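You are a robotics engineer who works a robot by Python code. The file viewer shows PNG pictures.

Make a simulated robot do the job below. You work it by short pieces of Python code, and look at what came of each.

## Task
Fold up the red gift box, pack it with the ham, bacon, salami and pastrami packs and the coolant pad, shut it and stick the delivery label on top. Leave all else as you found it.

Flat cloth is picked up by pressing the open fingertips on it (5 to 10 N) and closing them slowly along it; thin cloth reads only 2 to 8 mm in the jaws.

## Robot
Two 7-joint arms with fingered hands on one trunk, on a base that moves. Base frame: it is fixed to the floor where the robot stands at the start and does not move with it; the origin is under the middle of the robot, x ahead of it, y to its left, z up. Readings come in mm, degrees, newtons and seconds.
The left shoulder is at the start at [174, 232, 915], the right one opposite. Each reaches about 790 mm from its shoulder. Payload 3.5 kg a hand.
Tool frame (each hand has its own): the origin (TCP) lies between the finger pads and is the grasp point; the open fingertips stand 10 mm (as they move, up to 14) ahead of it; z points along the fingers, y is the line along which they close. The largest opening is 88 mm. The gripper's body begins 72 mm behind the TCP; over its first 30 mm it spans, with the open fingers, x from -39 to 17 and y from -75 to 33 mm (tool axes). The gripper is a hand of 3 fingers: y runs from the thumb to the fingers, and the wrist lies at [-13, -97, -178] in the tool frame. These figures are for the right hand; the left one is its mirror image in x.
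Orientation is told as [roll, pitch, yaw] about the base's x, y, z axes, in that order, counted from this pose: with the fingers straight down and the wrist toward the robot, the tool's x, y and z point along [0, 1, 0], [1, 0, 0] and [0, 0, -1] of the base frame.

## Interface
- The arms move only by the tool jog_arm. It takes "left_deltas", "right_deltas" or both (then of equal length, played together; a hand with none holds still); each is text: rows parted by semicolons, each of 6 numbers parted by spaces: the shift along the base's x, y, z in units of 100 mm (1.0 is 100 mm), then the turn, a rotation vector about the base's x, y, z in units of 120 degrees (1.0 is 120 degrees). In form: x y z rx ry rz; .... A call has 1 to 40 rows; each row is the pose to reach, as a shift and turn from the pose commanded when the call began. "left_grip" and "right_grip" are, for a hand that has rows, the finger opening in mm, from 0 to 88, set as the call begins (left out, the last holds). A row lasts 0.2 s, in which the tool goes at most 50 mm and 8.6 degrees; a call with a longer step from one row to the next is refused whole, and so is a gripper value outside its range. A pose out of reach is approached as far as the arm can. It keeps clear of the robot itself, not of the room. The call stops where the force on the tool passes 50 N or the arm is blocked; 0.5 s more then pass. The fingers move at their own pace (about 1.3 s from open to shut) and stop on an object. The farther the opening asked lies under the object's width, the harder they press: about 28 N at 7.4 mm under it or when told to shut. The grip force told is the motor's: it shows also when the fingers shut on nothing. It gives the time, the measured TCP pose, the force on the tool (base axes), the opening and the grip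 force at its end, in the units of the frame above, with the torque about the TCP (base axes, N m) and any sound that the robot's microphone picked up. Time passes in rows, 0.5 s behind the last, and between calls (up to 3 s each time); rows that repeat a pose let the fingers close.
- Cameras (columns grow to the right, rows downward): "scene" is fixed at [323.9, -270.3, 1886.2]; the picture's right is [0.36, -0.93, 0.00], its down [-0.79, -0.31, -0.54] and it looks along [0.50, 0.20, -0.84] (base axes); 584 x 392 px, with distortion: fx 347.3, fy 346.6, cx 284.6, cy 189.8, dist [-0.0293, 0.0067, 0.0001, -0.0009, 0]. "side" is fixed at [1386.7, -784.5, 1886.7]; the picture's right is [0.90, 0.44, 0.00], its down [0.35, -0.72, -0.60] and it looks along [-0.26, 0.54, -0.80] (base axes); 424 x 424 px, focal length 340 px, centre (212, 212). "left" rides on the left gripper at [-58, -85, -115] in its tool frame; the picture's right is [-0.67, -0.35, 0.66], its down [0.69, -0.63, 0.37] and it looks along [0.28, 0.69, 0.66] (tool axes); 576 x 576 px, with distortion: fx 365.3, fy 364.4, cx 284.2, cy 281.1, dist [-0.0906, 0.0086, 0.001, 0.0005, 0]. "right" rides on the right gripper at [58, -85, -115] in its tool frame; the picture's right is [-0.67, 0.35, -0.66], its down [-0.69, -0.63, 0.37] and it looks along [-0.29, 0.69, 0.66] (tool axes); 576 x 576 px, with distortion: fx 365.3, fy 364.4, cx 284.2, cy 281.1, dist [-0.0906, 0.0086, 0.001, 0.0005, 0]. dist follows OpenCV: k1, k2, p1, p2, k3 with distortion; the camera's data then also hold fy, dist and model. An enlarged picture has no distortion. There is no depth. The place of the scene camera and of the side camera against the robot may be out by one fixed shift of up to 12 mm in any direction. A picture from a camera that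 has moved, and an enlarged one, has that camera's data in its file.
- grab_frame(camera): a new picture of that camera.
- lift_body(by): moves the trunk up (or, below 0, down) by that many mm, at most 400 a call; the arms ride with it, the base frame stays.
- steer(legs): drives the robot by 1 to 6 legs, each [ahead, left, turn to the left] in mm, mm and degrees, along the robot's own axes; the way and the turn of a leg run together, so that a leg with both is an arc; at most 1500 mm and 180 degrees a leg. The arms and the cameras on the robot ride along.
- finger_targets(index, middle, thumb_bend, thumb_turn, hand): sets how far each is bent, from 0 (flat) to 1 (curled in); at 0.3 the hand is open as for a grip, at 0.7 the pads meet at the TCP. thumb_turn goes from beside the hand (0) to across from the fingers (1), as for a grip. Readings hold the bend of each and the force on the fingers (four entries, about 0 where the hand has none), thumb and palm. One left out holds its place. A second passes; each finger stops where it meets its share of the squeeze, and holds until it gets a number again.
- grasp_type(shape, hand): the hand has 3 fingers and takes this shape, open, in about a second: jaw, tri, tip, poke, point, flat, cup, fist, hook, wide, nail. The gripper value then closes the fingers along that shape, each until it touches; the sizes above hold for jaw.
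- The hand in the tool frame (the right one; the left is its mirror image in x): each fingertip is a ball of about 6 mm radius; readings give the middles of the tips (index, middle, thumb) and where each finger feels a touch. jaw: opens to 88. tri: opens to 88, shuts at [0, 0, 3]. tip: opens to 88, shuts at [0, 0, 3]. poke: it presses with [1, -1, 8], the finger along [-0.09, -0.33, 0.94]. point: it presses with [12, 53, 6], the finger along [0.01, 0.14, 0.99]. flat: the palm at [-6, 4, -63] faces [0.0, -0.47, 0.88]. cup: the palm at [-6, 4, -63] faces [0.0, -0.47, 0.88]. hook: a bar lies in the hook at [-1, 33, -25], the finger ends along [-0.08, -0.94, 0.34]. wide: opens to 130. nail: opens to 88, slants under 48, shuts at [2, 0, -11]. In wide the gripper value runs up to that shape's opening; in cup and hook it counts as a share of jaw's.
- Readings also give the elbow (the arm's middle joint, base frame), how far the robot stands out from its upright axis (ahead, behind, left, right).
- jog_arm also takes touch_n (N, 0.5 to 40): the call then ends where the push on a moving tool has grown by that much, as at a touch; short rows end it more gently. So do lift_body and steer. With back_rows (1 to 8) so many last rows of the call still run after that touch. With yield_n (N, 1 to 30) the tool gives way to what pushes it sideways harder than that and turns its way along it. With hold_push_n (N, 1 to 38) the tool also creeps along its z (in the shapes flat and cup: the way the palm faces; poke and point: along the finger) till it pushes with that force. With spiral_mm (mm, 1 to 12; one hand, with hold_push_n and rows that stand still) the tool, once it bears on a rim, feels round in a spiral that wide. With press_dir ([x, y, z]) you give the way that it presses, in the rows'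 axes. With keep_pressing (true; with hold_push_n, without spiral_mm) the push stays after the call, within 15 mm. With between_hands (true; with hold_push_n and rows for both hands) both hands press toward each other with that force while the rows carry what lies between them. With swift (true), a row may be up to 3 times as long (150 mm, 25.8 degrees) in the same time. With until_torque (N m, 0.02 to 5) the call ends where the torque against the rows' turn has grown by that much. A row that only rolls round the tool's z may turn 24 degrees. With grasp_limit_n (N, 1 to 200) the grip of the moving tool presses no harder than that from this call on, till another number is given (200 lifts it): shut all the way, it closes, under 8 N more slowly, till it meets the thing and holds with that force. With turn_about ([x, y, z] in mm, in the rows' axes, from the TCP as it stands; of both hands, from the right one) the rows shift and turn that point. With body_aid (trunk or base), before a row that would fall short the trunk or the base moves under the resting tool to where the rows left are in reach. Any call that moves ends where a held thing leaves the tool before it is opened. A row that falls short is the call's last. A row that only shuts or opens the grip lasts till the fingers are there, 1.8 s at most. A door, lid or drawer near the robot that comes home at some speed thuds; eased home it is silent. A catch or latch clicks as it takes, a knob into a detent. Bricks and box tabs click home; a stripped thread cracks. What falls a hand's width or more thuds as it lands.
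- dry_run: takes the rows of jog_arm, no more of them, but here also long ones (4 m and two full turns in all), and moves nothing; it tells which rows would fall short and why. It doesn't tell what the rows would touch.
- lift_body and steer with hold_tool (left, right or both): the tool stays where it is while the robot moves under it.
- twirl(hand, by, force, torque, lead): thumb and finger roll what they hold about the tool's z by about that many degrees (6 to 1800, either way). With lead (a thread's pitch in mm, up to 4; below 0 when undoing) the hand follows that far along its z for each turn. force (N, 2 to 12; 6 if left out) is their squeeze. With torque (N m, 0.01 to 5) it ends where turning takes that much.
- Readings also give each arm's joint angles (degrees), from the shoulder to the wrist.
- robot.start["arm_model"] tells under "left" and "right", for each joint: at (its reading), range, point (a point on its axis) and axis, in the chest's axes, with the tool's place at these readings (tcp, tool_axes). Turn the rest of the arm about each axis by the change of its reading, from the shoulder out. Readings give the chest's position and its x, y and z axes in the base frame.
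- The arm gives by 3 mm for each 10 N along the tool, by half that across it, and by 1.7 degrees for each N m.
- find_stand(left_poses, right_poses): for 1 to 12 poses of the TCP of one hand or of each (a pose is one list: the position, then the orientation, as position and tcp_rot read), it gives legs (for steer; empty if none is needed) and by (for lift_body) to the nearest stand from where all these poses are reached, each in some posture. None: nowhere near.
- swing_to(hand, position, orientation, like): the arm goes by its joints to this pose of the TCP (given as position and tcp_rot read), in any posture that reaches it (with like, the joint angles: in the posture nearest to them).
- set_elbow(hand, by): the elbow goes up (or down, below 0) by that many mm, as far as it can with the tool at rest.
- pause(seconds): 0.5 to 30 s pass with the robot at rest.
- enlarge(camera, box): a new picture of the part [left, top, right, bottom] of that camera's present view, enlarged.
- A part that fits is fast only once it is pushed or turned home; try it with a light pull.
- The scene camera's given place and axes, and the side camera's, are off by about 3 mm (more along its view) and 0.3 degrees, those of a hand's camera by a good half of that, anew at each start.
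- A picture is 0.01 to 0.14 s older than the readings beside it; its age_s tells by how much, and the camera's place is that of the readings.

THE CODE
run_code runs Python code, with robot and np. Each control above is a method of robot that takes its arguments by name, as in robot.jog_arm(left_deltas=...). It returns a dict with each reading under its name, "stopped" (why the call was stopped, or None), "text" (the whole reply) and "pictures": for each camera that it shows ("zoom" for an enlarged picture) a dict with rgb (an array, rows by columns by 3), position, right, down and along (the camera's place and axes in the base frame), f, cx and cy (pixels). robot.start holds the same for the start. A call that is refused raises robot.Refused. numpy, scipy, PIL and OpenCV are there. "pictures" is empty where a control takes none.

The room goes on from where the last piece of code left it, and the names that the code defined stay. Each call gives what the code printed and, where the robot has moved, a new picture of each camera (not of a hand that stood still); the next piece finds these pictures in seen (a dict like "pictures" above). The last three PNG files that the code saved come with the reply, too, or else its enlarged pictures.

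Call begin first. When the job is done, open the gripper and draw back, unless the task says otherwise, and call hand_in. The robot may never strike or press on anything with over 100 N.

Request:
begin()

```text
The code runs in /workdir/runs/start0.
t: 0.0
left_position: [483.8, 282.1, 1011.1]
left_tcp_rot: [0.0, 0.2, 0.1]
left_contact_force: [0.2, -0.2, 1.1]
left_wrist_torque: [-0.03, 0.01, -0.02]
left_width: 87.7
left_grip_force: 0.1
left_shape: jaw
left_bend: [0.3, 0.3, 0.3, 0.97]
left_finger forces: [0.0, 0.1, 0.0, 0.0, 0.1, 0.0]
left_fingertips: [[-5.0, 49.2, 1.8], [8.9, 49.9, 3.6], [-0.3, -49.1, 1.1]]
left_joint angles: [119.0, 97.2, -34.7, 117.8, 148.9, -133.3, 102.1]
left_elbow: [278.3, 494.6, 1014.4]
right_position: [428.9, -185.4, 1111.3]
right_tcp_rot: [0.1, 0.1, -0.1]
right_contact_force: [-0.9, 0.0, -0.2]
right_wrist_torque: [0.02, 0.01, 0.02]
right_width: 87.5
right_grip_force: 0.0
right_shape: jaw
right_bend: [0.3, 0.3, 0.3, 0.97]
right_finger forces: [0.0, 0.1, 0.0, 0.0, 0.0, 0.1]
right_fingertips: [[5.4, 49.2, 2.0], [-8.3, 49.5, 2.6], [-0.2, -51.0, 0.9]]
right_joint angles: [168.8, 80.5, -71.3, 106.9, -126.9, 145.1, -171.7]
right_elbow: [291.7, -426.7, 1120.7]
trunk travel left (down, up): [-25.0, 430.0]
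robot x, y, heading: [-0.7, 1.8, -0.0]
stands out: [548.0, 249.0, 566.0, 496.0]
chest position: [114.4, 0.5, 916.4]
chest axes: [[0.8842, -0.0002, -0.4671], [0.0, 1.0, -0.0004], [0.4671, 0.0003, 0.8842]]
at 0 s; pictures: scene, right, left, side
```

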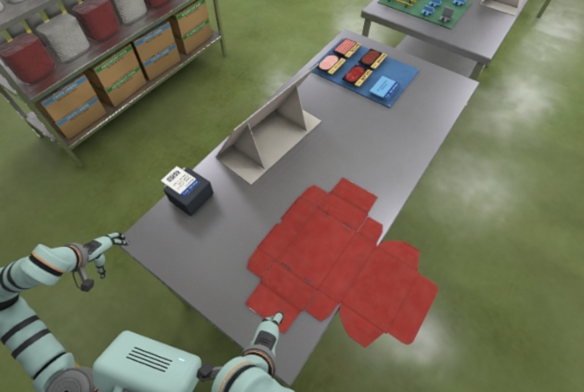

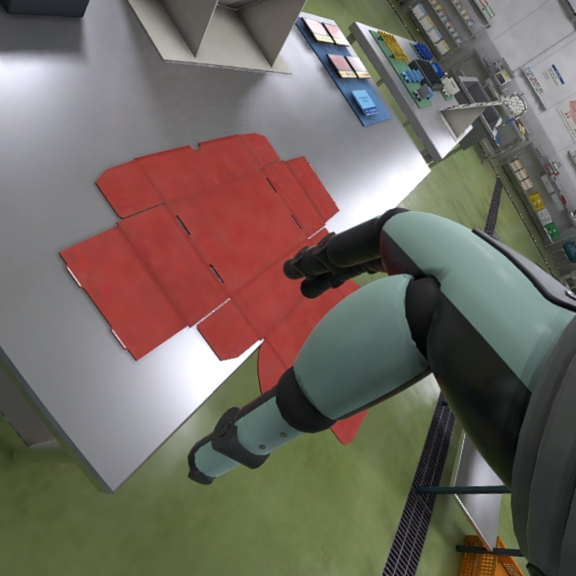

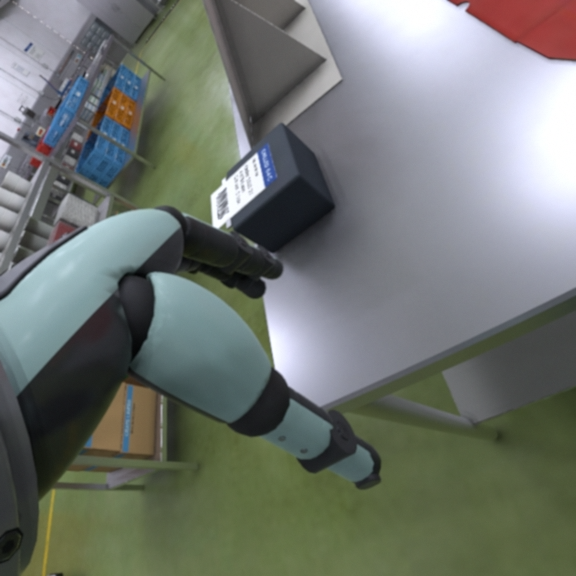

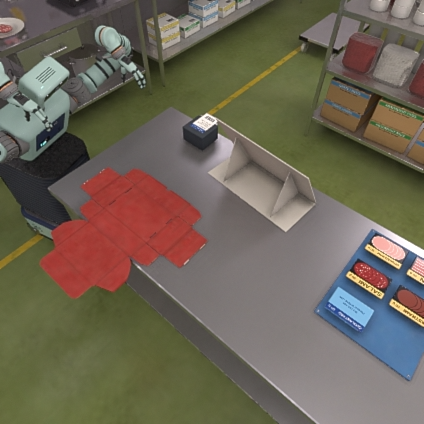

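```python
import numpy as np, json
from PIL import Image
print({k:(v if k not in('pictures','text') else '') for k,v in robot.start.items()})
for k,p in robot.start['pictures'].items():
    print(k,{a:b for a,b in p.items() if a!='rgb'})
r=robot.enlarge(camera='scene',box=[230,165,450,360]); Image.fromarray(r['pictures']['zoom']['rgb']).save('a.png')
print({a:b for a,b in r['pictures']['zoom'].items() if a!='rgb'}, r['pictures']['zoom']['rgb'].shape)
r=robot.enlarge(camera='side',box=[30,150,220,310]); Image.fromarray(r['pictures']['zoom']['rgb']).save('b.png')
r=robot.enlarge(camera='right',box=[40,110,380,450]); Image.fromarray(r['pictures']['zoom']['rgb']).save('c.png')
```

```text
{'stopped': None, 'text': '', 't': 0.0, 'left_position': [483.8, 282.1, 1011.1], 'left_tcp_rot': [0.0, 0.2, 0.1], 'left_contact_force': [0.2, -0.2, 1.1], 'left_wrist_torque': [-0.03, 0.01, -0.02], 'left_width': 87.7, 'left_grip_force': 0.1, 'left_shape': 'jaw', 'left_bend': [0.3, 0.3, 0.3, 0.97], 'left_finger forces': [0.0, 0.1, 0.0, 0.0, 0.1, 0.0], 'left_fingertips': [[-5.0, 49.2, 1.8], [8.9, 49.9, 3.6], [-0.3, -49.1, 1.1]], 'left_joint angles': [119.0, 97.2, -34.7, 117.8, 148.9, -133.3, 102.1], 'left_elbow': [278.3, 494.6, 1014.4], 'right_position': [428.9, -185.4, 1111.3], 'right_tcp_rot': [0.1, 0.1, -0.1], 'right_contact_force': [-0.9, 0.0, -0.2], 'right_wrist_torque': [0.02, 0.01, 0.02], 'right_width': 87.5, 'right_grip_force': 0.0, 'right_shape': 'jaw', 'right_bend': [0.3, 0.3, 0.3, 0.97], 'right_finger forces': [0.0, 0.1, 0.0, 0.0, 0.0, 0.1], 'right_fingertips': [[5.4, 49.2, 2.0], [-8.3, 49.5, 2.6], [-0.2, -51.0, 0.9]], 'right_joint angles': [168.8, 80.5, -71.3, 106.9, -126.9, 145.1, -171.7], 'right_elbow': [291.7, -426.7, 1120.7], 'trunk travel left (down, up)': [-25.0, 430.0], 'robot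 x, y, heading': [-0.7, 1.8, -0.0], 'stands out': [548.0, 249.0, 566.0, 496.0], 'chest position': [114.4, 0.5, 916.4], 'chest axes': [[0.8842, -0.0002, -0.4671], [0.0, 1.0, -0.0004], [0.4671, 0.0003, 0.8842]], 'pictures': '', 'arm_model': {'left': {'at': [119.01, 97.23, -34.65, 117.76, 148.88, -133.26, 102.09], 'range': [[-66.0, 170.0], [-23.0, 147.0], [-147.0, 147.0], [2.0, 144.0], [-164.0, 164.0], [-164.0, 164.0], [-172.0, 172.0]], 'point': [[35.3, 172.7, -0.3], [52.6, 231.3, 28.1], [66.1, 314.1, 61.7], [100.1, 496.0, 166.7], [105.7, 443.8, 247.0], [107.1, 294.3, 371.2], [156.9, 294.3, 348.0]], 'axis': [[0.0016, -0.9552, -0.2958], [-0.4889, -0.2588, 0.8331], [-0.1493, -0.9161, -0.3722], [0.985, -0.1049, -0.1371], [-0.007, 0.7693, -0.6389], [-0.8109, 0.1804, -0.5567], [-0.9067, -0.0007, 0.4219]], 'slides': [False, False, False, False, False, False, False], 'tcp': [276.2, 281.7, 259.8], 'tool_axes': [[-0.0009, 1.0, -0.0004], [0.8826, 0.001, 0.4702], [0.4702, 0.0001, -0.8826]]}, 'right': {'at': [168.79, 80.52, -71.26, 106.89, -126.85, 145.12, -171.74], 'range': [[-66.0, 170.0], [-23.0, 147.0], [-147.0, 147.0], [2.0, 144.0], [-164.0, 164.0], [-164.0, 164.0], [-172.0, 172.0]], 'point': [[35.4, -173.4, -0.4], [39.1, -229.1, 37.3], [46.7, -294.5, 99.2], [60.0, -427.7, 264.5], [45.3, -364.2, 334.9], [11.8, -198.8, 431.4], [61.7, -198.8, 408.2]], 'axis': [[-0.0012, -0.9554, 0.2952], [0.9818, -0.0572, -0.1811], [0.0841, -0.7238, 0.6849], [-0.9844, -0.1668, -0.0553], [-0.172, 0.851, 0.4962], [0.4005, 0.8573, -0.3235], [0.9064, 0.0006, -0.4224]], 'slides': [False, False, False, False, False, False, False], 'tcp': [180.9, -186.0, 319.9], 'tool_axes': [[-0.0003, 1.0, 0.0007], [0.8828, 0.0, 0.4697], [0.4697, 0.0008, -0.8828]]}}}
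scene {'position': array([ 323.9, -270.3, 1886.2]), 'right': array([ 0.3629, -0.9318,  0.    ]), 'down': array([-0.7855, -0.3059, -0.538 ]), 'along': array([ 0.5013,  0.1952, -0.843 ]), 'f': 347.3, 'cx': 284.6, 'cy': 189.8, 'fy': 346.6, 'dist': array([-0.0293,  0.0067,  0.0001, -0.0009,  0.    ]), 'model': 'radial', 'age_s': 0.091}
right {'position': array([ 345.3, -127.1, 1225.8]), 'right': array([ 0.3501, -0.6705,  0.6541]), 'down': array([-0.6306, -0.6851, -0.3647]), 'along': array([ 0.6927, -0.2848, -0.6627]), 'f': 365.3, 'cx': 284.2, 'cy': 281.1, 'fy': 364.4, 'dist': array([-0.0906,  0.0086,  0.001 ,  0.0005,  0.    ]), 'model': 'radial', 'age_s': 0.021}
left {'position': array([ 398.5,  223.1, 1129.1]), 'right': array([-0.3485, -0.6703, -0.6552]), 'down': array([-0.6304,  0.6849, -0.3656]), 'along': array([ 0.6937,  0.2857, -0.6612]), 'f': 365.3, 'cx': 284.2, 'cy': 281.1, 'fy': 364.4, 'dist': array([-0.0906,  0.0086,  0.001 ,  0.0005,  0.    ]), 'model': 'radial', 'age_s': 0.02}
side {'position': array([1386.7, -784.5, 1886.7]), 'right': array([0.8974, 0.4412, 0.    ]), 'down': array([ 0.3534, -0.7189, -0.5986]), 'along': array([-0.2641,  0.5372, -0.801 ]), 'f': 340.5, 'cx': 212.0, 'cy': 212.0, 'age_s': 0.059}
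{'position': array([ 323.9, -270.3, 1886.2]), 'right': array([ 0.3629, -0.9318,  0.    ]), 'down': array([-0.7855, -0.3059, -0.538 ]), 'along': array([ 0.5013,  0.1952, -0.843 ]), 'f': 687.1, 'cx': 180.2, 'cy': 49.5, 'age_s': 0.091} (391, 584, 3)
at 0 s; pictures: a.png, b.png, c.png
```

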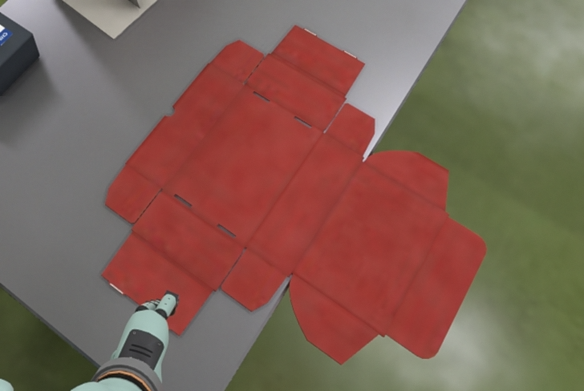

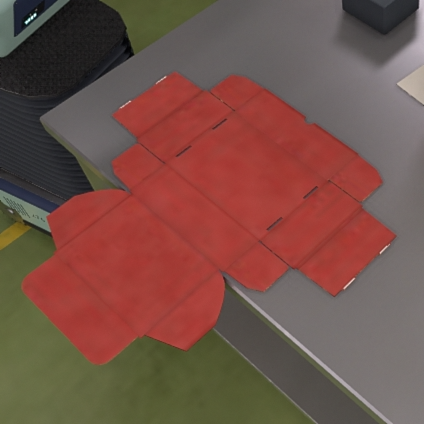

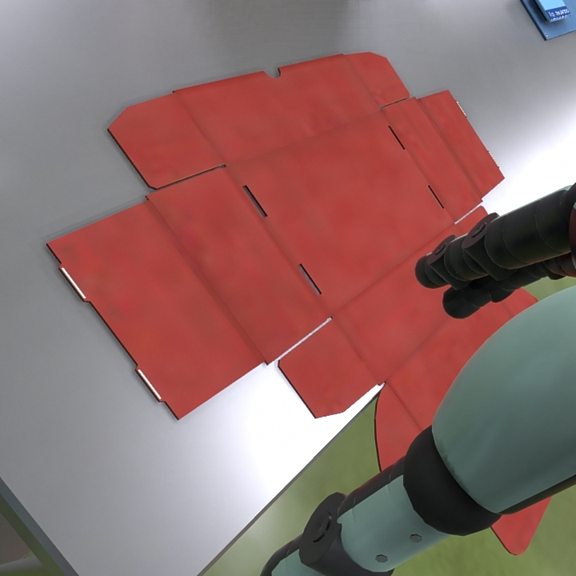

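```python
import cv2
S0=robot.start['pictures']
def ray(p,u,v):
    f=p['f'];fy=p.get('fy',f)
    if 'dist' in p and p['dist'] is not None:
        K=np.array([[f,0,p['cx']],[0,fy,p['cy']],[0,0,1.]])
        x,y=cv2.undistortPoints(np.array([[[u,v]]],float),K,np.array(p['dist'],float)).ravel()
    else:
        x=(u-p['cx'])/f;y=(v-p['cy'])/fy
    d=np.array(p['along'])+x*np.array(p['right'])+y*np.array(p['down'])
    return np.array(p['position'],float),d/np.linalg.norm(d)
def onz(p,u,v,z):
    o,d=ray(p,u,v);return o+d*(z-o[2])/d[2]
def onplane(p,u,v,pt,n):
    o,d=ray(p,u,v);n=np.array(n,float);return o+d*((np.array(pt)-o)@n)/(d@n)
def tri(*obs):
    A=np.zeros((3,3));b=np.zeros(3);rs=[]
    for p,u,v in obs:
        o,d=ray(p,u,v);M=np.eye(3)-np.outer(d,d);A+=M;b+=M@o;rs.append((o,M))
    X=np.linalg.solve(A,b)
    return X.round(1),[round(float(np.linalg.norm(M@(X-o))),1) for o,M in rs]
def proj(p,X):
    X=np.atleast_2d(np.array(X,float))-np.array(p['position'])
    z=X@np.array(p['along']);x=X@np.array(p['right'])/z;y=X@np.array(p['down'])/z
    if 'dist' in p and p['dist'] is not None:
        k1,k2,p1,p2,k3=p['dist'];r2=x*x+y*y;c=1+k1*r2+k2*r2*r2+k3*r2**3
        x,y=x*c+2*p1*x*y+p2*(r2+2*x*x),y*c+p1*(r2+2*y*y)+2*p2*x*y
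    return np.stack([p['cx']+p['f']*x,p['cy']+p.get('fy',p['f'])*y],-1)
def zoom(cam,box,name=None):
    p=robot.enlarge(camera=cam,box=list(box))['pictures']['zoom']
    if name: Image.fromarray(p['rgb']).save(name)
    return p
Za=zoom('side',[305,215,424,385],'a.png')
Zb=zoom('side',[170,100,330,240],'b.png')
Zc=zoom('left',[190,100,360,270],'c.png')
```

```text
at 0 s; pictures: a.png, b.png, c.png
```

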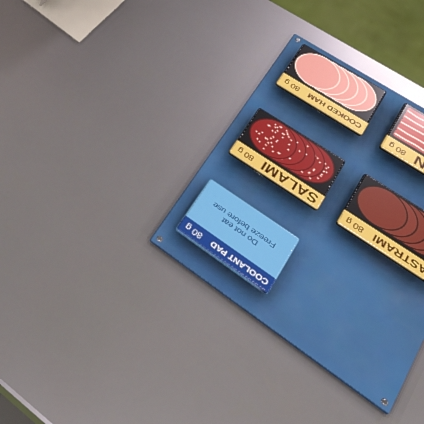

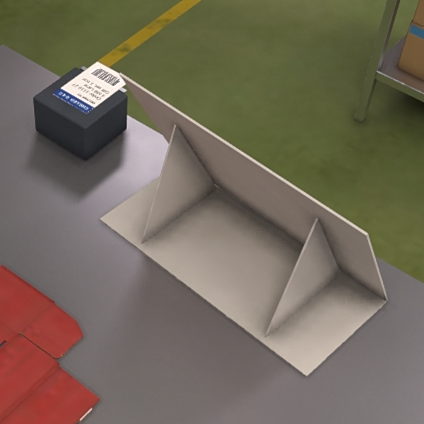

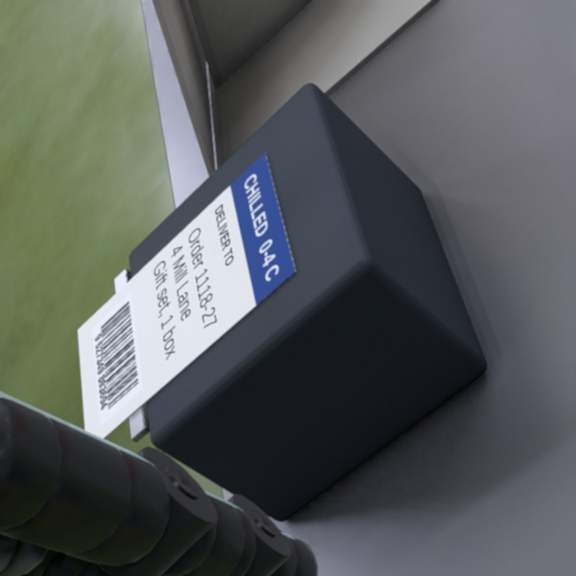

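```python
sc,sd,rt,lf=S0['scene'],S0['side'],S0['right'],S0['left']
print('table corner near right',tri((sd,48,187),(rt,110,491)))
print('table corner near left',tri((sd,172,107),(sc,122,239),(lf,322,408)))
print('flap corner A',tri((sc,246,303),(rt,59,252),(sd,105,167)))
print('flap corner B',tri((sc,284,333),(rt,136,360),(sd,81,185)))
print('far flap',tri((sc,343,178),(sd,208,241),(rt,303,156)))
print('far flap2',tri((sc,378,197),(sd,180,268),(rt,339,209)))
print('stand',tri((sc,250,183),(sd,208,173),(lf,342,79)),tri((sc,321,121),(sd,285,232),(rt,291,73)))
for z in [750]:
  for n,(u,v) in dict(tl=(122,239),tfl=(340,30),tfr=(479,83),trn=(292,385)).items(): print(n,onz(sc,u,v,z))
```

```text
table corner near right (array([ 384.4, -252.1,  830. ]), [7.8, 7.8])
table corner near left (array([568.5, 404.6, 828.5]), [17.2, 6.7, 22.5])
flap corner A (array([531.3, -63.9, 844.2]), [3.3, 10.0, 7.2])
flap corner B (array([ 499. , -194.3,  836.4]), [8.0, 7.1, 1.2])
far flap (array([1082.7, -199.5,  826.5]), [8.3, 0.7, 7.7])
far flap2 (array([1046.9, -339. ,  828.3]), [8.8, 2.2, 10.4])
stand (array([933.2, 104.3, 829.1]), [1.6, 2.2, 2.8]) (array([1322.9,  -36.8,  828.2]), [6.2, 1.4, 7.1])
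tl [593.6140882  458.67105683 750.        ]
tfl [2094.6036937    88.55463296  750.        ]
tfr [1926.21820184 -670.3596153   750.        ]
trn [ 386.18815847 -269.19335601  750.        ]
at 0 s; pictures: none, as the robot has not moved
```

```python
def ortho(p,z,x0,x1,y0,y1,s=1.0,name=None,grid=100,O=(0,0),ang=0):
    # picture: right=+x', up=+y'
    xs=np.arange(x0,x1,1/s);ys=np.arange(y1,y0,-1/s)
    X,Y=np.meshgrid(xs,ys);c,sn=np.cos(np.radians(ang)),np.sin(np.radians(ang))
    P=np.stack([O[0]+c*X.ravel()-sn*Y.ravel(),O[1]+sn*X.ravel()+c*Y.ravel(),np.full(X.size,z)],1)
    uv=proj(p,P)
    dz=(P-np.array(p['position']))
    bad=(dz@np.array(p['along']))/np.linalg.norm(dz,axis=1)<0.55
    uv[bad]=-10
    uv=uv.reshape(X.shape+(2,)).astype(np.float32)
    im=cv2.remap(np.ascontiguousarray(p['rgb']),uv[...,0],uv[...,1],cv2.INTER_CUBIC)
    if grid:
        ov=im.copy()
        for gx in np.arange(np.ceil(x0/grid)*grid,x1,grid):
            u=int(round((gx-x0)*s));cv2.line(ov,(u,0),(u,im.shape[0]),(255,255,0),1);cv2.putText(im,str(int(gx)),(u+2,12),0,0.4,(255,255,255),1)
        for gy in np.arange(np.ceil(y0/grid)*grid,y1,grid):
            v=int(round((y1-gy)*s));cv2.line(ov,(0,v),(im.shape[1],v),(255,255,0),1);cv2.putText(im,str(int(gy)),(2,v-2),0,0.4,(255,255,255),1)
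        im=cv2.addWeighted(im,0.7,ov,0.3,0)
    if name: Image.fromarray(im).save(name)
    return im
ortho(sc,828,200,2200,-900,600,0.5,'a.png');ortho(sd,828,200,2200,-900,600,0.5,'b.png');
ortho(sd,0,-1000,3000,-1500,2500,0.25,'c.png',500);
```

```text
at 0 s; pictures: a.png, b.png, c.png
```

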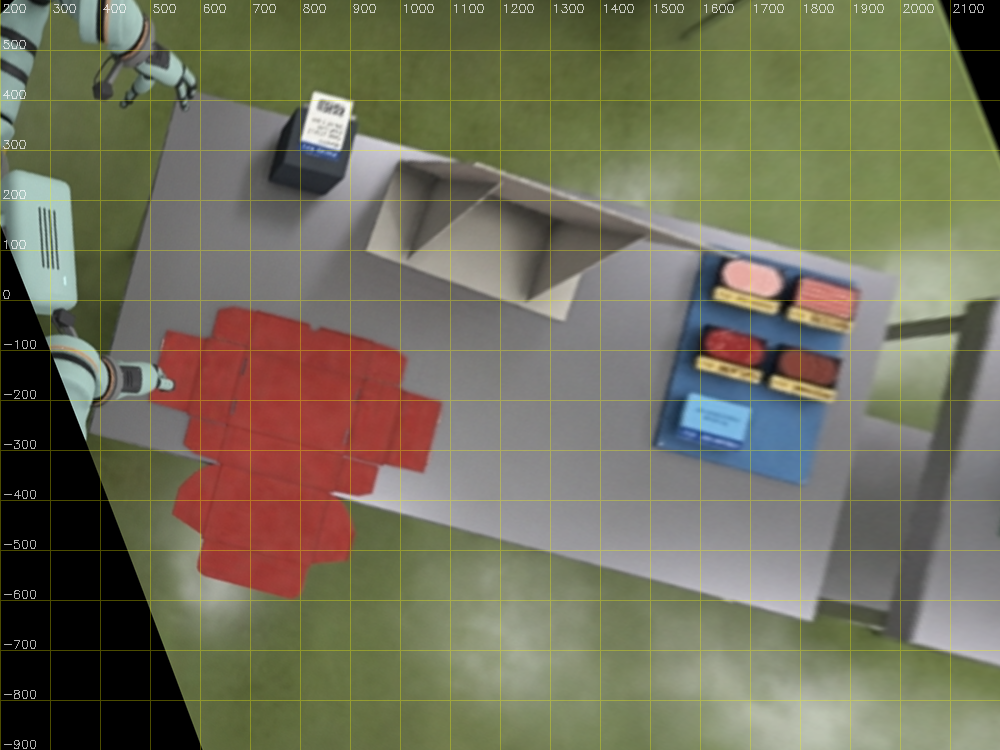

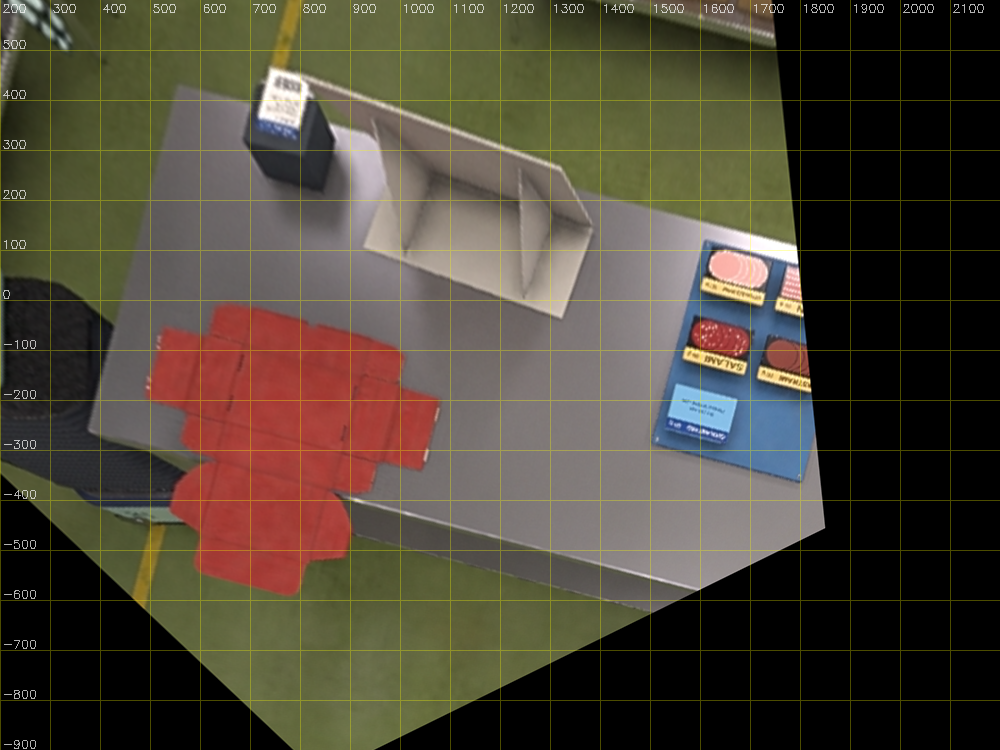

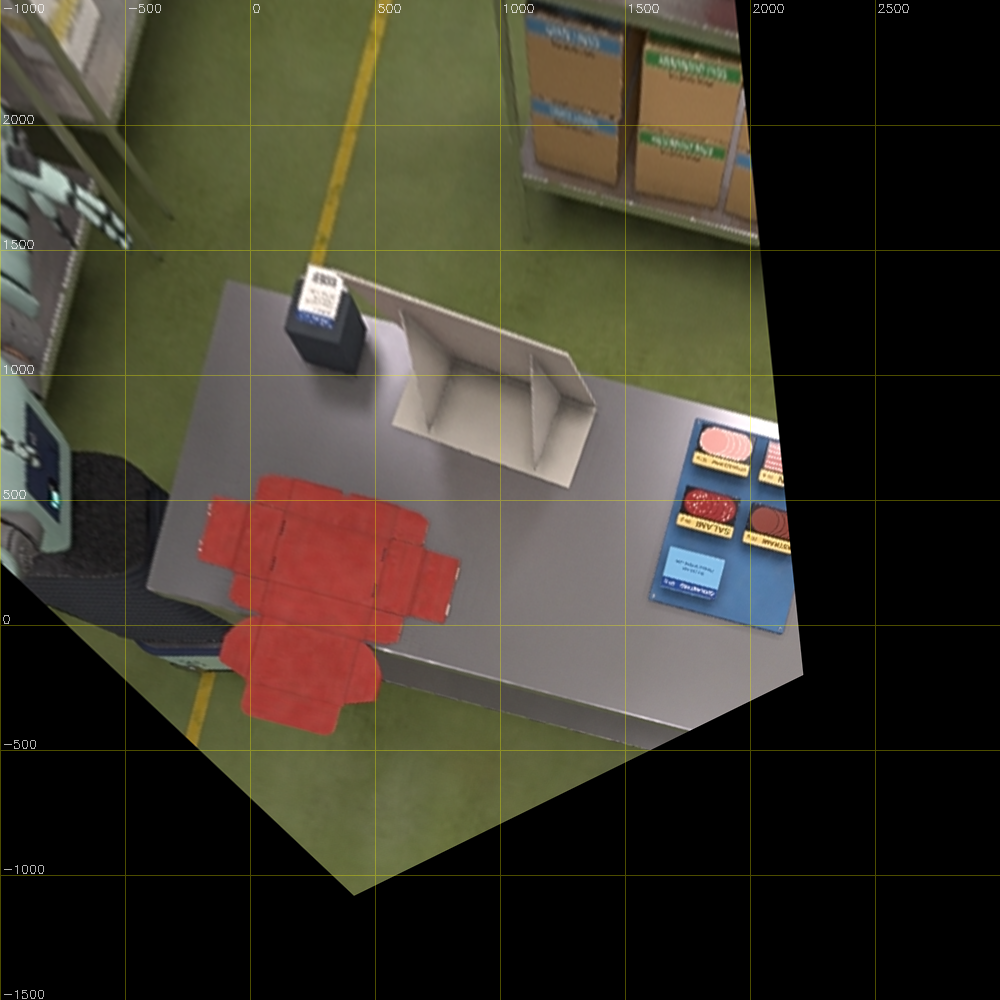

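```python
import time
from scipy.spatial.transform import Rotation as Ro, Slerp
R0=np.array([[0,1,0],[1,0,0],[0,0,-1.]]).T
def rpy2R(r): return Ro.from_euler('xyz',r,degrees=True).as_matrix()@R0
def R2rpy(R): return Ro.from_matrix(R@R0.T).as_euler('xyz',degrees=True)
ST=dict(robot.start)
def upd(r):
    global ST
    for k,v in r.items():
        if k!='pictures': ST[k]=v
    return r
def pose(h): return np.array(ST[h+'_position'],float),rpy2R(ST[h+'_tcp_rot'])
print('stand top far',tri((sc,302,66),(sd,309,178)))
print('stand top near',tri((sc,229,129),(sd,216,118)))
print('stand bottom far',onz(sd,316,204,828),' near',onz(sc,216,158,828))
print('gusset top',tri((sc,248,125),(sd,238,137)),tri((sc,296,88),(sd,290,171)))
print('label',tri((sc,176,166),(sd,218,121)),tri((sc,162,180),(sd,207,114)))
print([m for m in dir(robot) if not m.startswith('_')])
Za=zoom('scene',[200,50,340,190],'a.png')
```

```text
stand top far (array([1339.9,   51.8, 1054.2]), [8.4, 8.4])
stand top near (array([ 943.9,  153.4, 1085. ]), [2.5, 2.5])
stand bottom far [1388.97720796  142.23730982  828.        ]  near [992.89667625 273.07860399 828.        ]
gusset top (array([1035.1,  142. , 1027.9]), [6.8, 6.8]) (array([1265.5,   56.6, 1029.1]), [8.9, 8.9])
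label (array([861.2, 347.6, 903.9]), [1.4, 1.4]) (array([794.3, 365.5, 903.8]), [2.2, 2.2])
['Refused', 'start']
at 0 s; pictures: a.png
```

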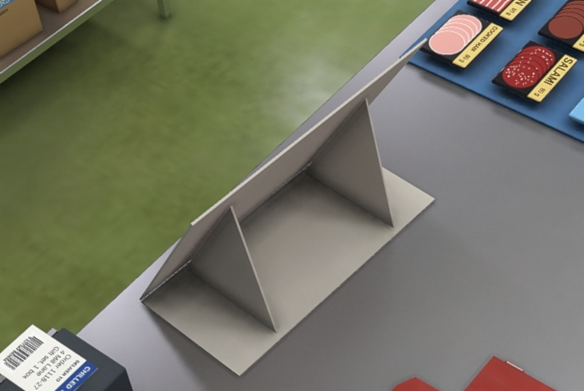

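```python
TO=np.array([380,-260,0.]);TA=-14.4
def Rz(a): return Ro.from_euler('z',a,degrees=True).as_matrix()
def Rx(a): return Ro.from_euler('x',a,degrees=True).as_matrix()
def Ry(a): return Ro.from_euler('y',a,degrees=True).as_matrix()
def T2W(p): return TO+Rz(TA)@np.array(p,float)
def W2T(p): return Rz(-TA)@(np.array(p,float)-TO)
def show(keys=('position','tcp_rot','contact_force','width','elbow','joint angles'),hs=('left','right')):
    print('t',ST['t'],'stopped',ST.get('stopped'),'base',ST['robot x, y, heading'],'trunk',ST['trunk travel left (down, up)'],'out',ST['stands out'])
    for h in hs: print(h,[(k,ST[h+'_'+k]) for k in keys])
r=upd(robot.lift_body(by=250));show();print(ST['chest position'],ST['chest axes'])
r=upd(robot.steer(legs=[[0,0,-14.4],[0,950,0]]));show();print(r['text'][:300])
```

```text
t 3.6 stopped None base [-0.7, 1.8, -0.0] trunk [-275.0, 180.0] out [550.0, 230.0, 546.0, 486.0]
left [('position', [485.6, 283.7, 1262.0]), ('tcp_rot', [-0.1, 0.0, -0.1]), ('contact_force', [-0.4, -0.3, 0.7]), ('width', 87.7), ('elbow', [202.8, 478.2, 1311.6]), ('joint angles', [96.3, 83.7, -52.6, 105.4, 122.3, -108.1, 80.2])]
right [('position', [429.4, -185.5, 1359.9]), ('tcp_rot', [0.1, 0.2, -0.1]), ('contact_force', [0.6, 0.1, -0.1]), ('width', 87.6), ('elbow', [198.5, -421.9, 1412.4]), ('joint angles', [134.1, 74.9, -78.1, 100.9, -115.8, 114.3, -161.2])]
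[0.1, 0.7, 1200.0] [[0.9959, -0.0001, -0.0905], [0.0, 1.0, -0.0005], [0.0905, 0.0005, 0.9959]]
t 9.4 stopped None base [218.3, 893.5, -13.6] trunk [-274.0, 180.0] out [549.0, 260.0, 544.0, 488.0]
left [('position', [754.3, 1055.0, 1263.0]), ('tcp_rot', [0.0, -0.1, -13.6]), ('contact_force', [0.7, -0.3, 0.5]), ('width', 87.7), ('elbow', [531.2, 1311.3, 1313.3]), ('joint angles', [96.4, 83.7, -52.6, 105.4, 122.3, -108.2, 80.3])]
right [('position', [591.5, 614.2, 1361.4]), ('tcp_rot', [0.1, -0.1, -13.5]), ('contact_force', [-0.1, 0.0, -0.4]), ('width', 87.6), ('elbow', [311.0, 437.5, 1414.9]), ('joint angles', [134.2, 75.0, -78.1, 101.0, -115.8, 114.4, -161.3])]
t: 9.4
left_position: [754.3, 1055.0, 1263.0]
left_tcp_rot: [0.0, -0.1, -13.6]
left_contact_force: [0.7, -0.3, 0.5]
left_wrist_torque: [-0.03, 0.01, -0.02]
left_width: 87.7
left_grip_force: 0.0
left_shape: jaw
left_bend: [0.3, 0.3, 0.3, 0.97]
left_finger forces: [0.1, 0.0, 0.0, 0.0, 0.0, 0.0]
left_f
at 9 s; pictures: scene, right, left, side
```

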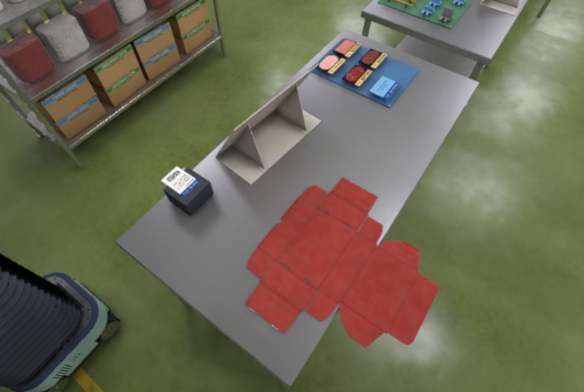

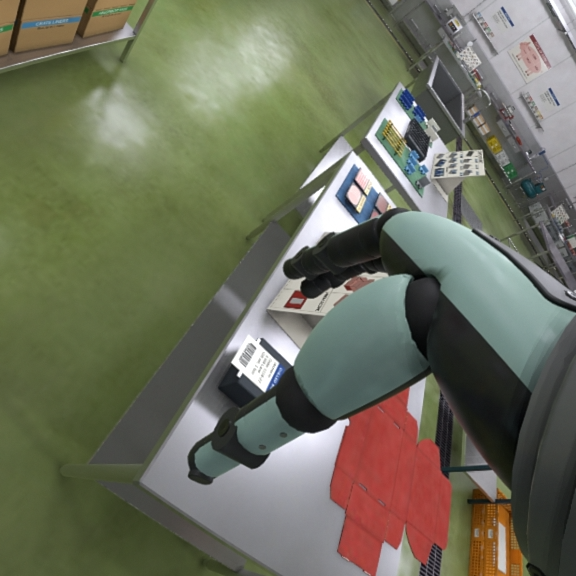

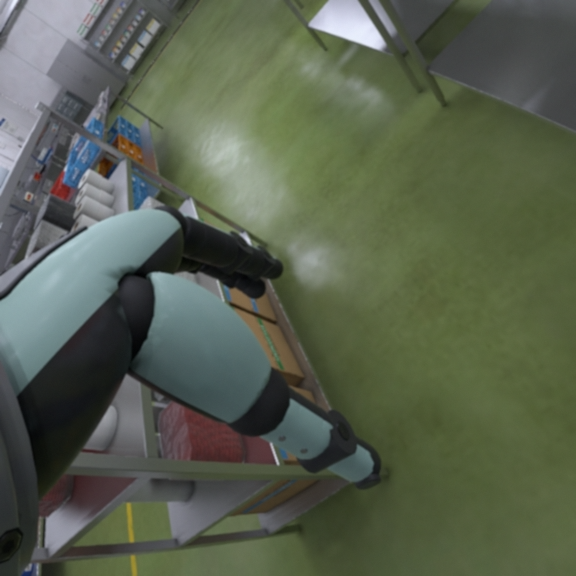

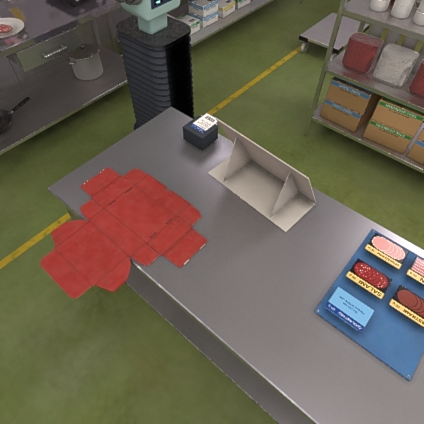

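```python
def base(): return np.array(ST['robot x, y, heading'],float)
def drive_T(u,v,hd,**kw):
    # straight leg to table-frame point with present heading (no turn) or pure turn
    b=base();W=T2W([u,v,0])[:2]-b[:2];d=(Rz(-b[2])@np.array([*W,0]))[:2]
    legs=[]
    if np.linalg.norm(d)>3: legs.append([float(d[0]),float(d[1]),0])
    t=(hd+TA-b[2]+180)%360-180
    if abs(t)>0.5: legs.append([0,0,float(t)])
    r=upd(robot.steer(legs=legs,**kw));b=base();print('base T',W2T([b[0],b[1],0]).round(),round(b[2]-TA,1),r['stopped']);return r
drive_T(-300,1250,-90)
drive_T(600,1350,-90);show()
```

```text
base T [-302. 1254.    0.] -88.9 None
base T [ 631. 1341.    0.] -91.1 None
t 19.9 stopped None base [1324.2, 881.6, -105.5] trunk [-274.0, 180.0] out [549.0, 255.0, 544.0, 489.0]
left [('position', [1467.4, 338.1, 1262.6]), ('tcp_rot', [0.1, -0.1, -105.4]), ('contact_force', [-0.1, 0.1, -1.0]), ('width', 87.7), ('elbow', [1733.4, 553.6, 1313.2]), ('joint angles', [96.4, 83.6, -52.6, 105.3, 122.3, -108.2, 80.3])]
right [('position', [1032.3, 515.7, 1360.4]), ('tcp_rot', [0.1, 0.0, -105.4]), ('contact_force', [-1.3, -0.8, -0.1]), ('width', 87.6), ('elbow', [867.3, 800.8, 1412.3]), ('joint angles', [134.2, 75.0, -78.1, 100.9, -115.8, 114.4, -161.3])]
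at 20 s; pictures: scene, right, left, side
```

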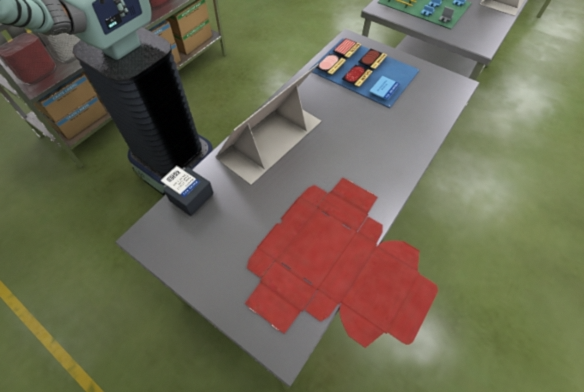

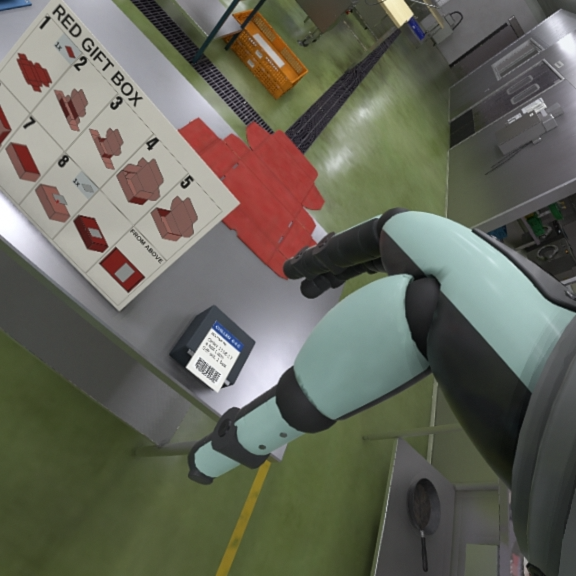

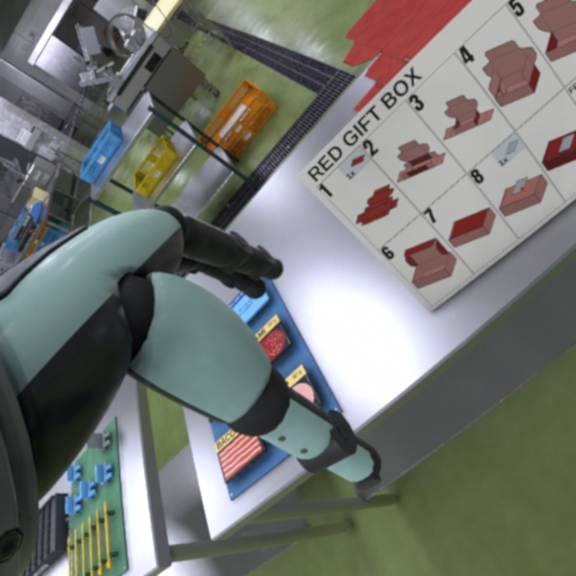

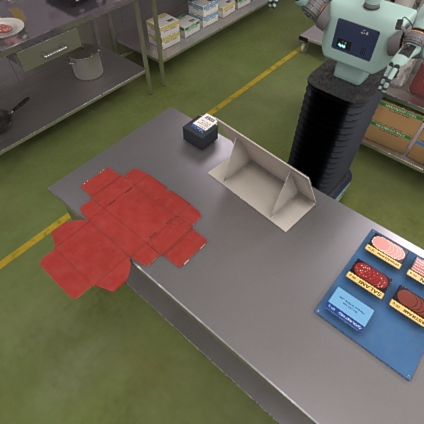

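```python
def rotsave(p,ang,name,sc_=1.5):
    im=Image.fromarray(p['rgb']);im=im.resize((int(im.width*sc_),int(im.height*sc_)),Image.LANCZOS).rotate(ang,Image.BICUBIC,expand=True);im.save(name)
rotsave(zoom('left',[310,130,490,310]),-45,'a.png')
rotsave(zoom('left',[420,0,576,180]),-45,'b.png')
rotsave(zoom('right',[50,130,220,300]),48,'c.png')
```

```text
at 20 s; pictures: a.png, b.png, c.png
```

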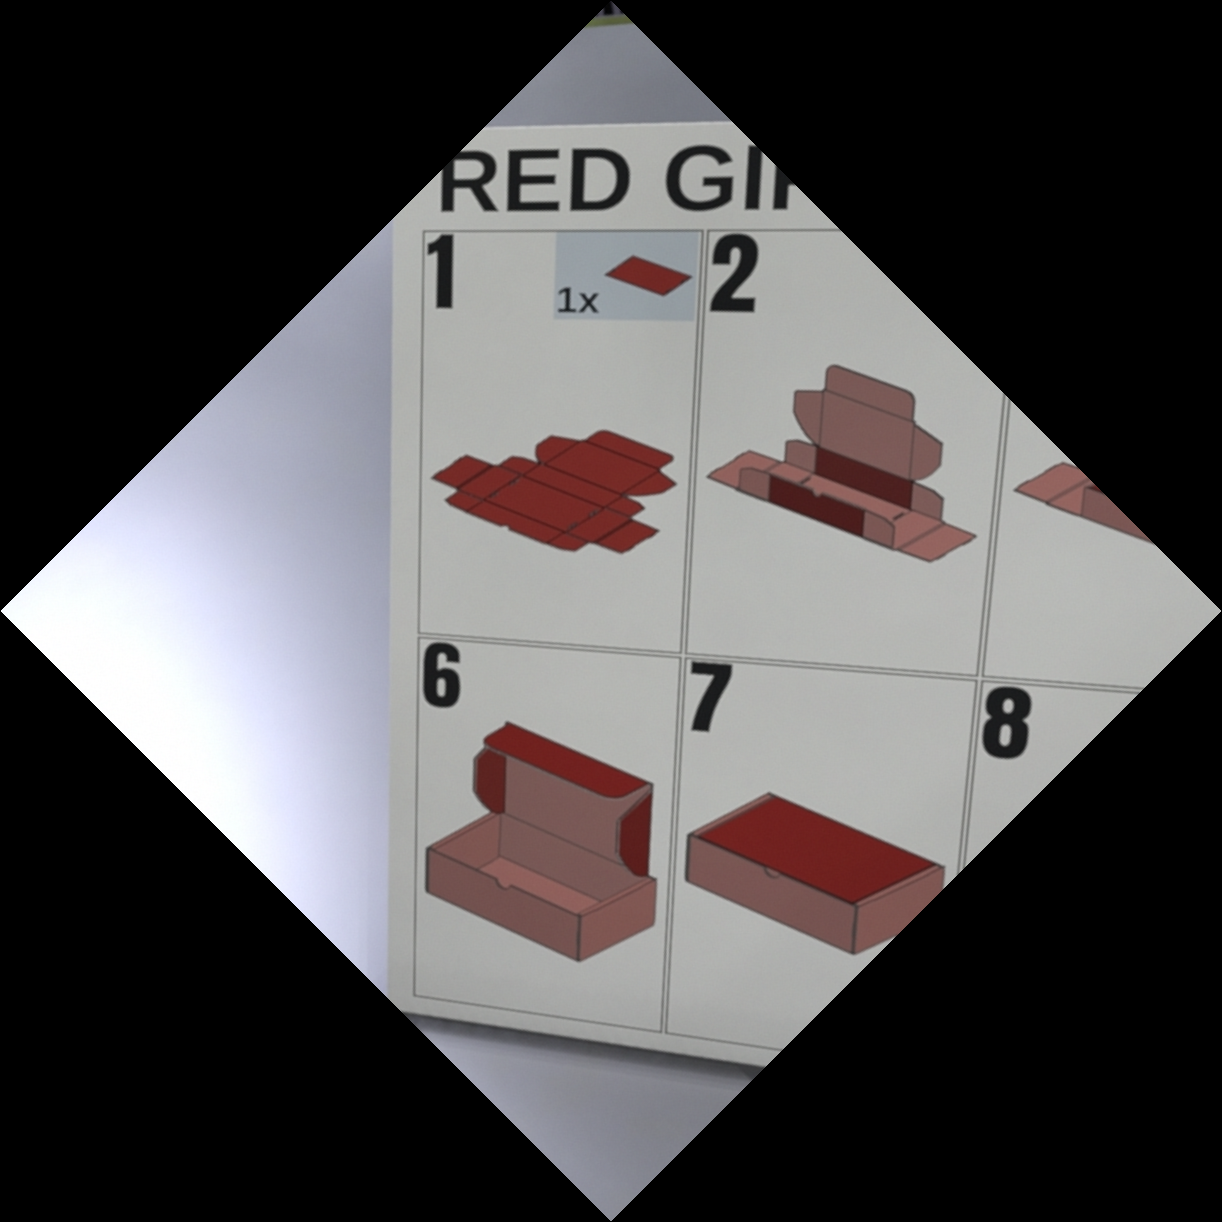

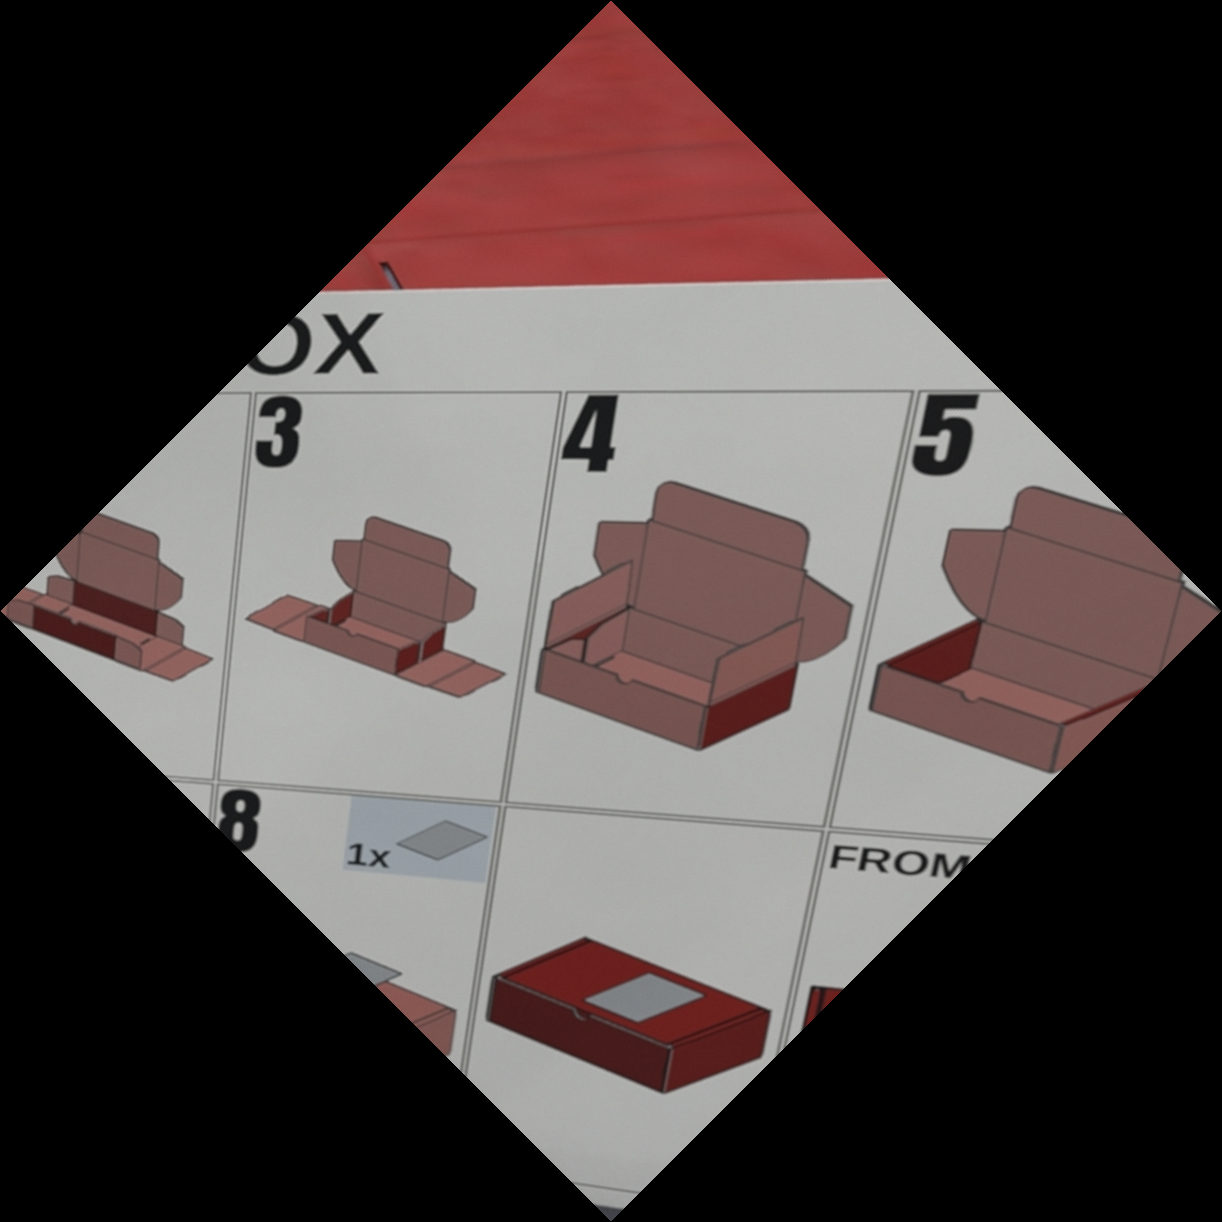

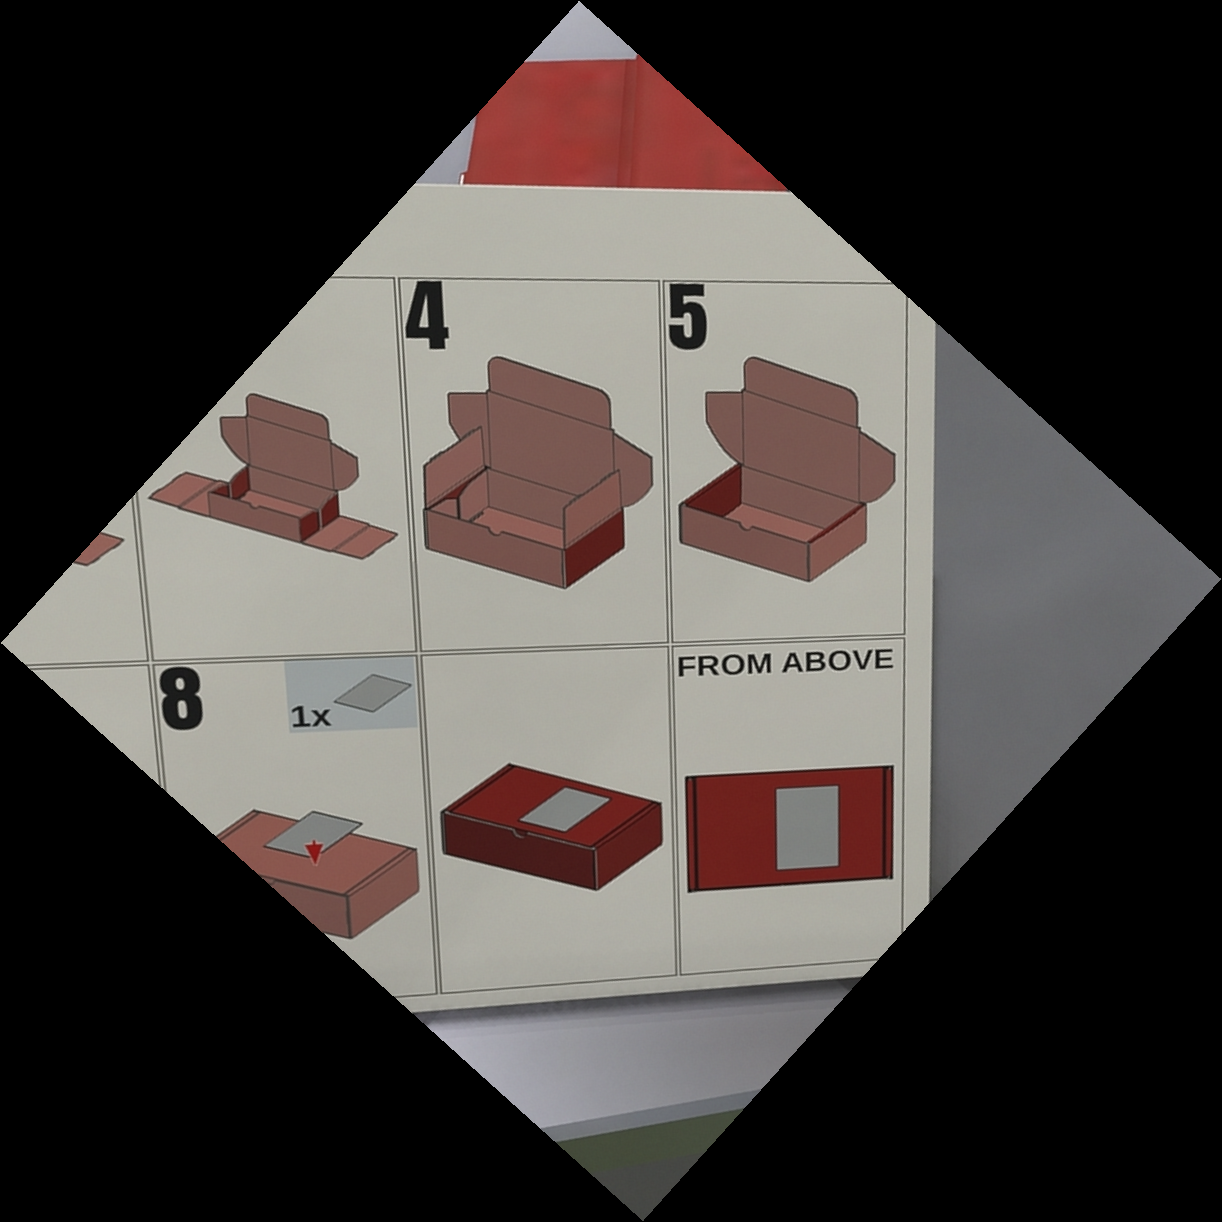

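```python
ortho(rt,831,40,700,-260,380,1.5,'a.png',50,O=TO,ang=TA);
Zb=zoom('side',[30,150,220,310]);ortho(Zb,831,40,700,-260,380,1.5,'b.png',50,O=TO,ang=TA);
```

```text
at 20 s; pictures: a.png, b.png
```

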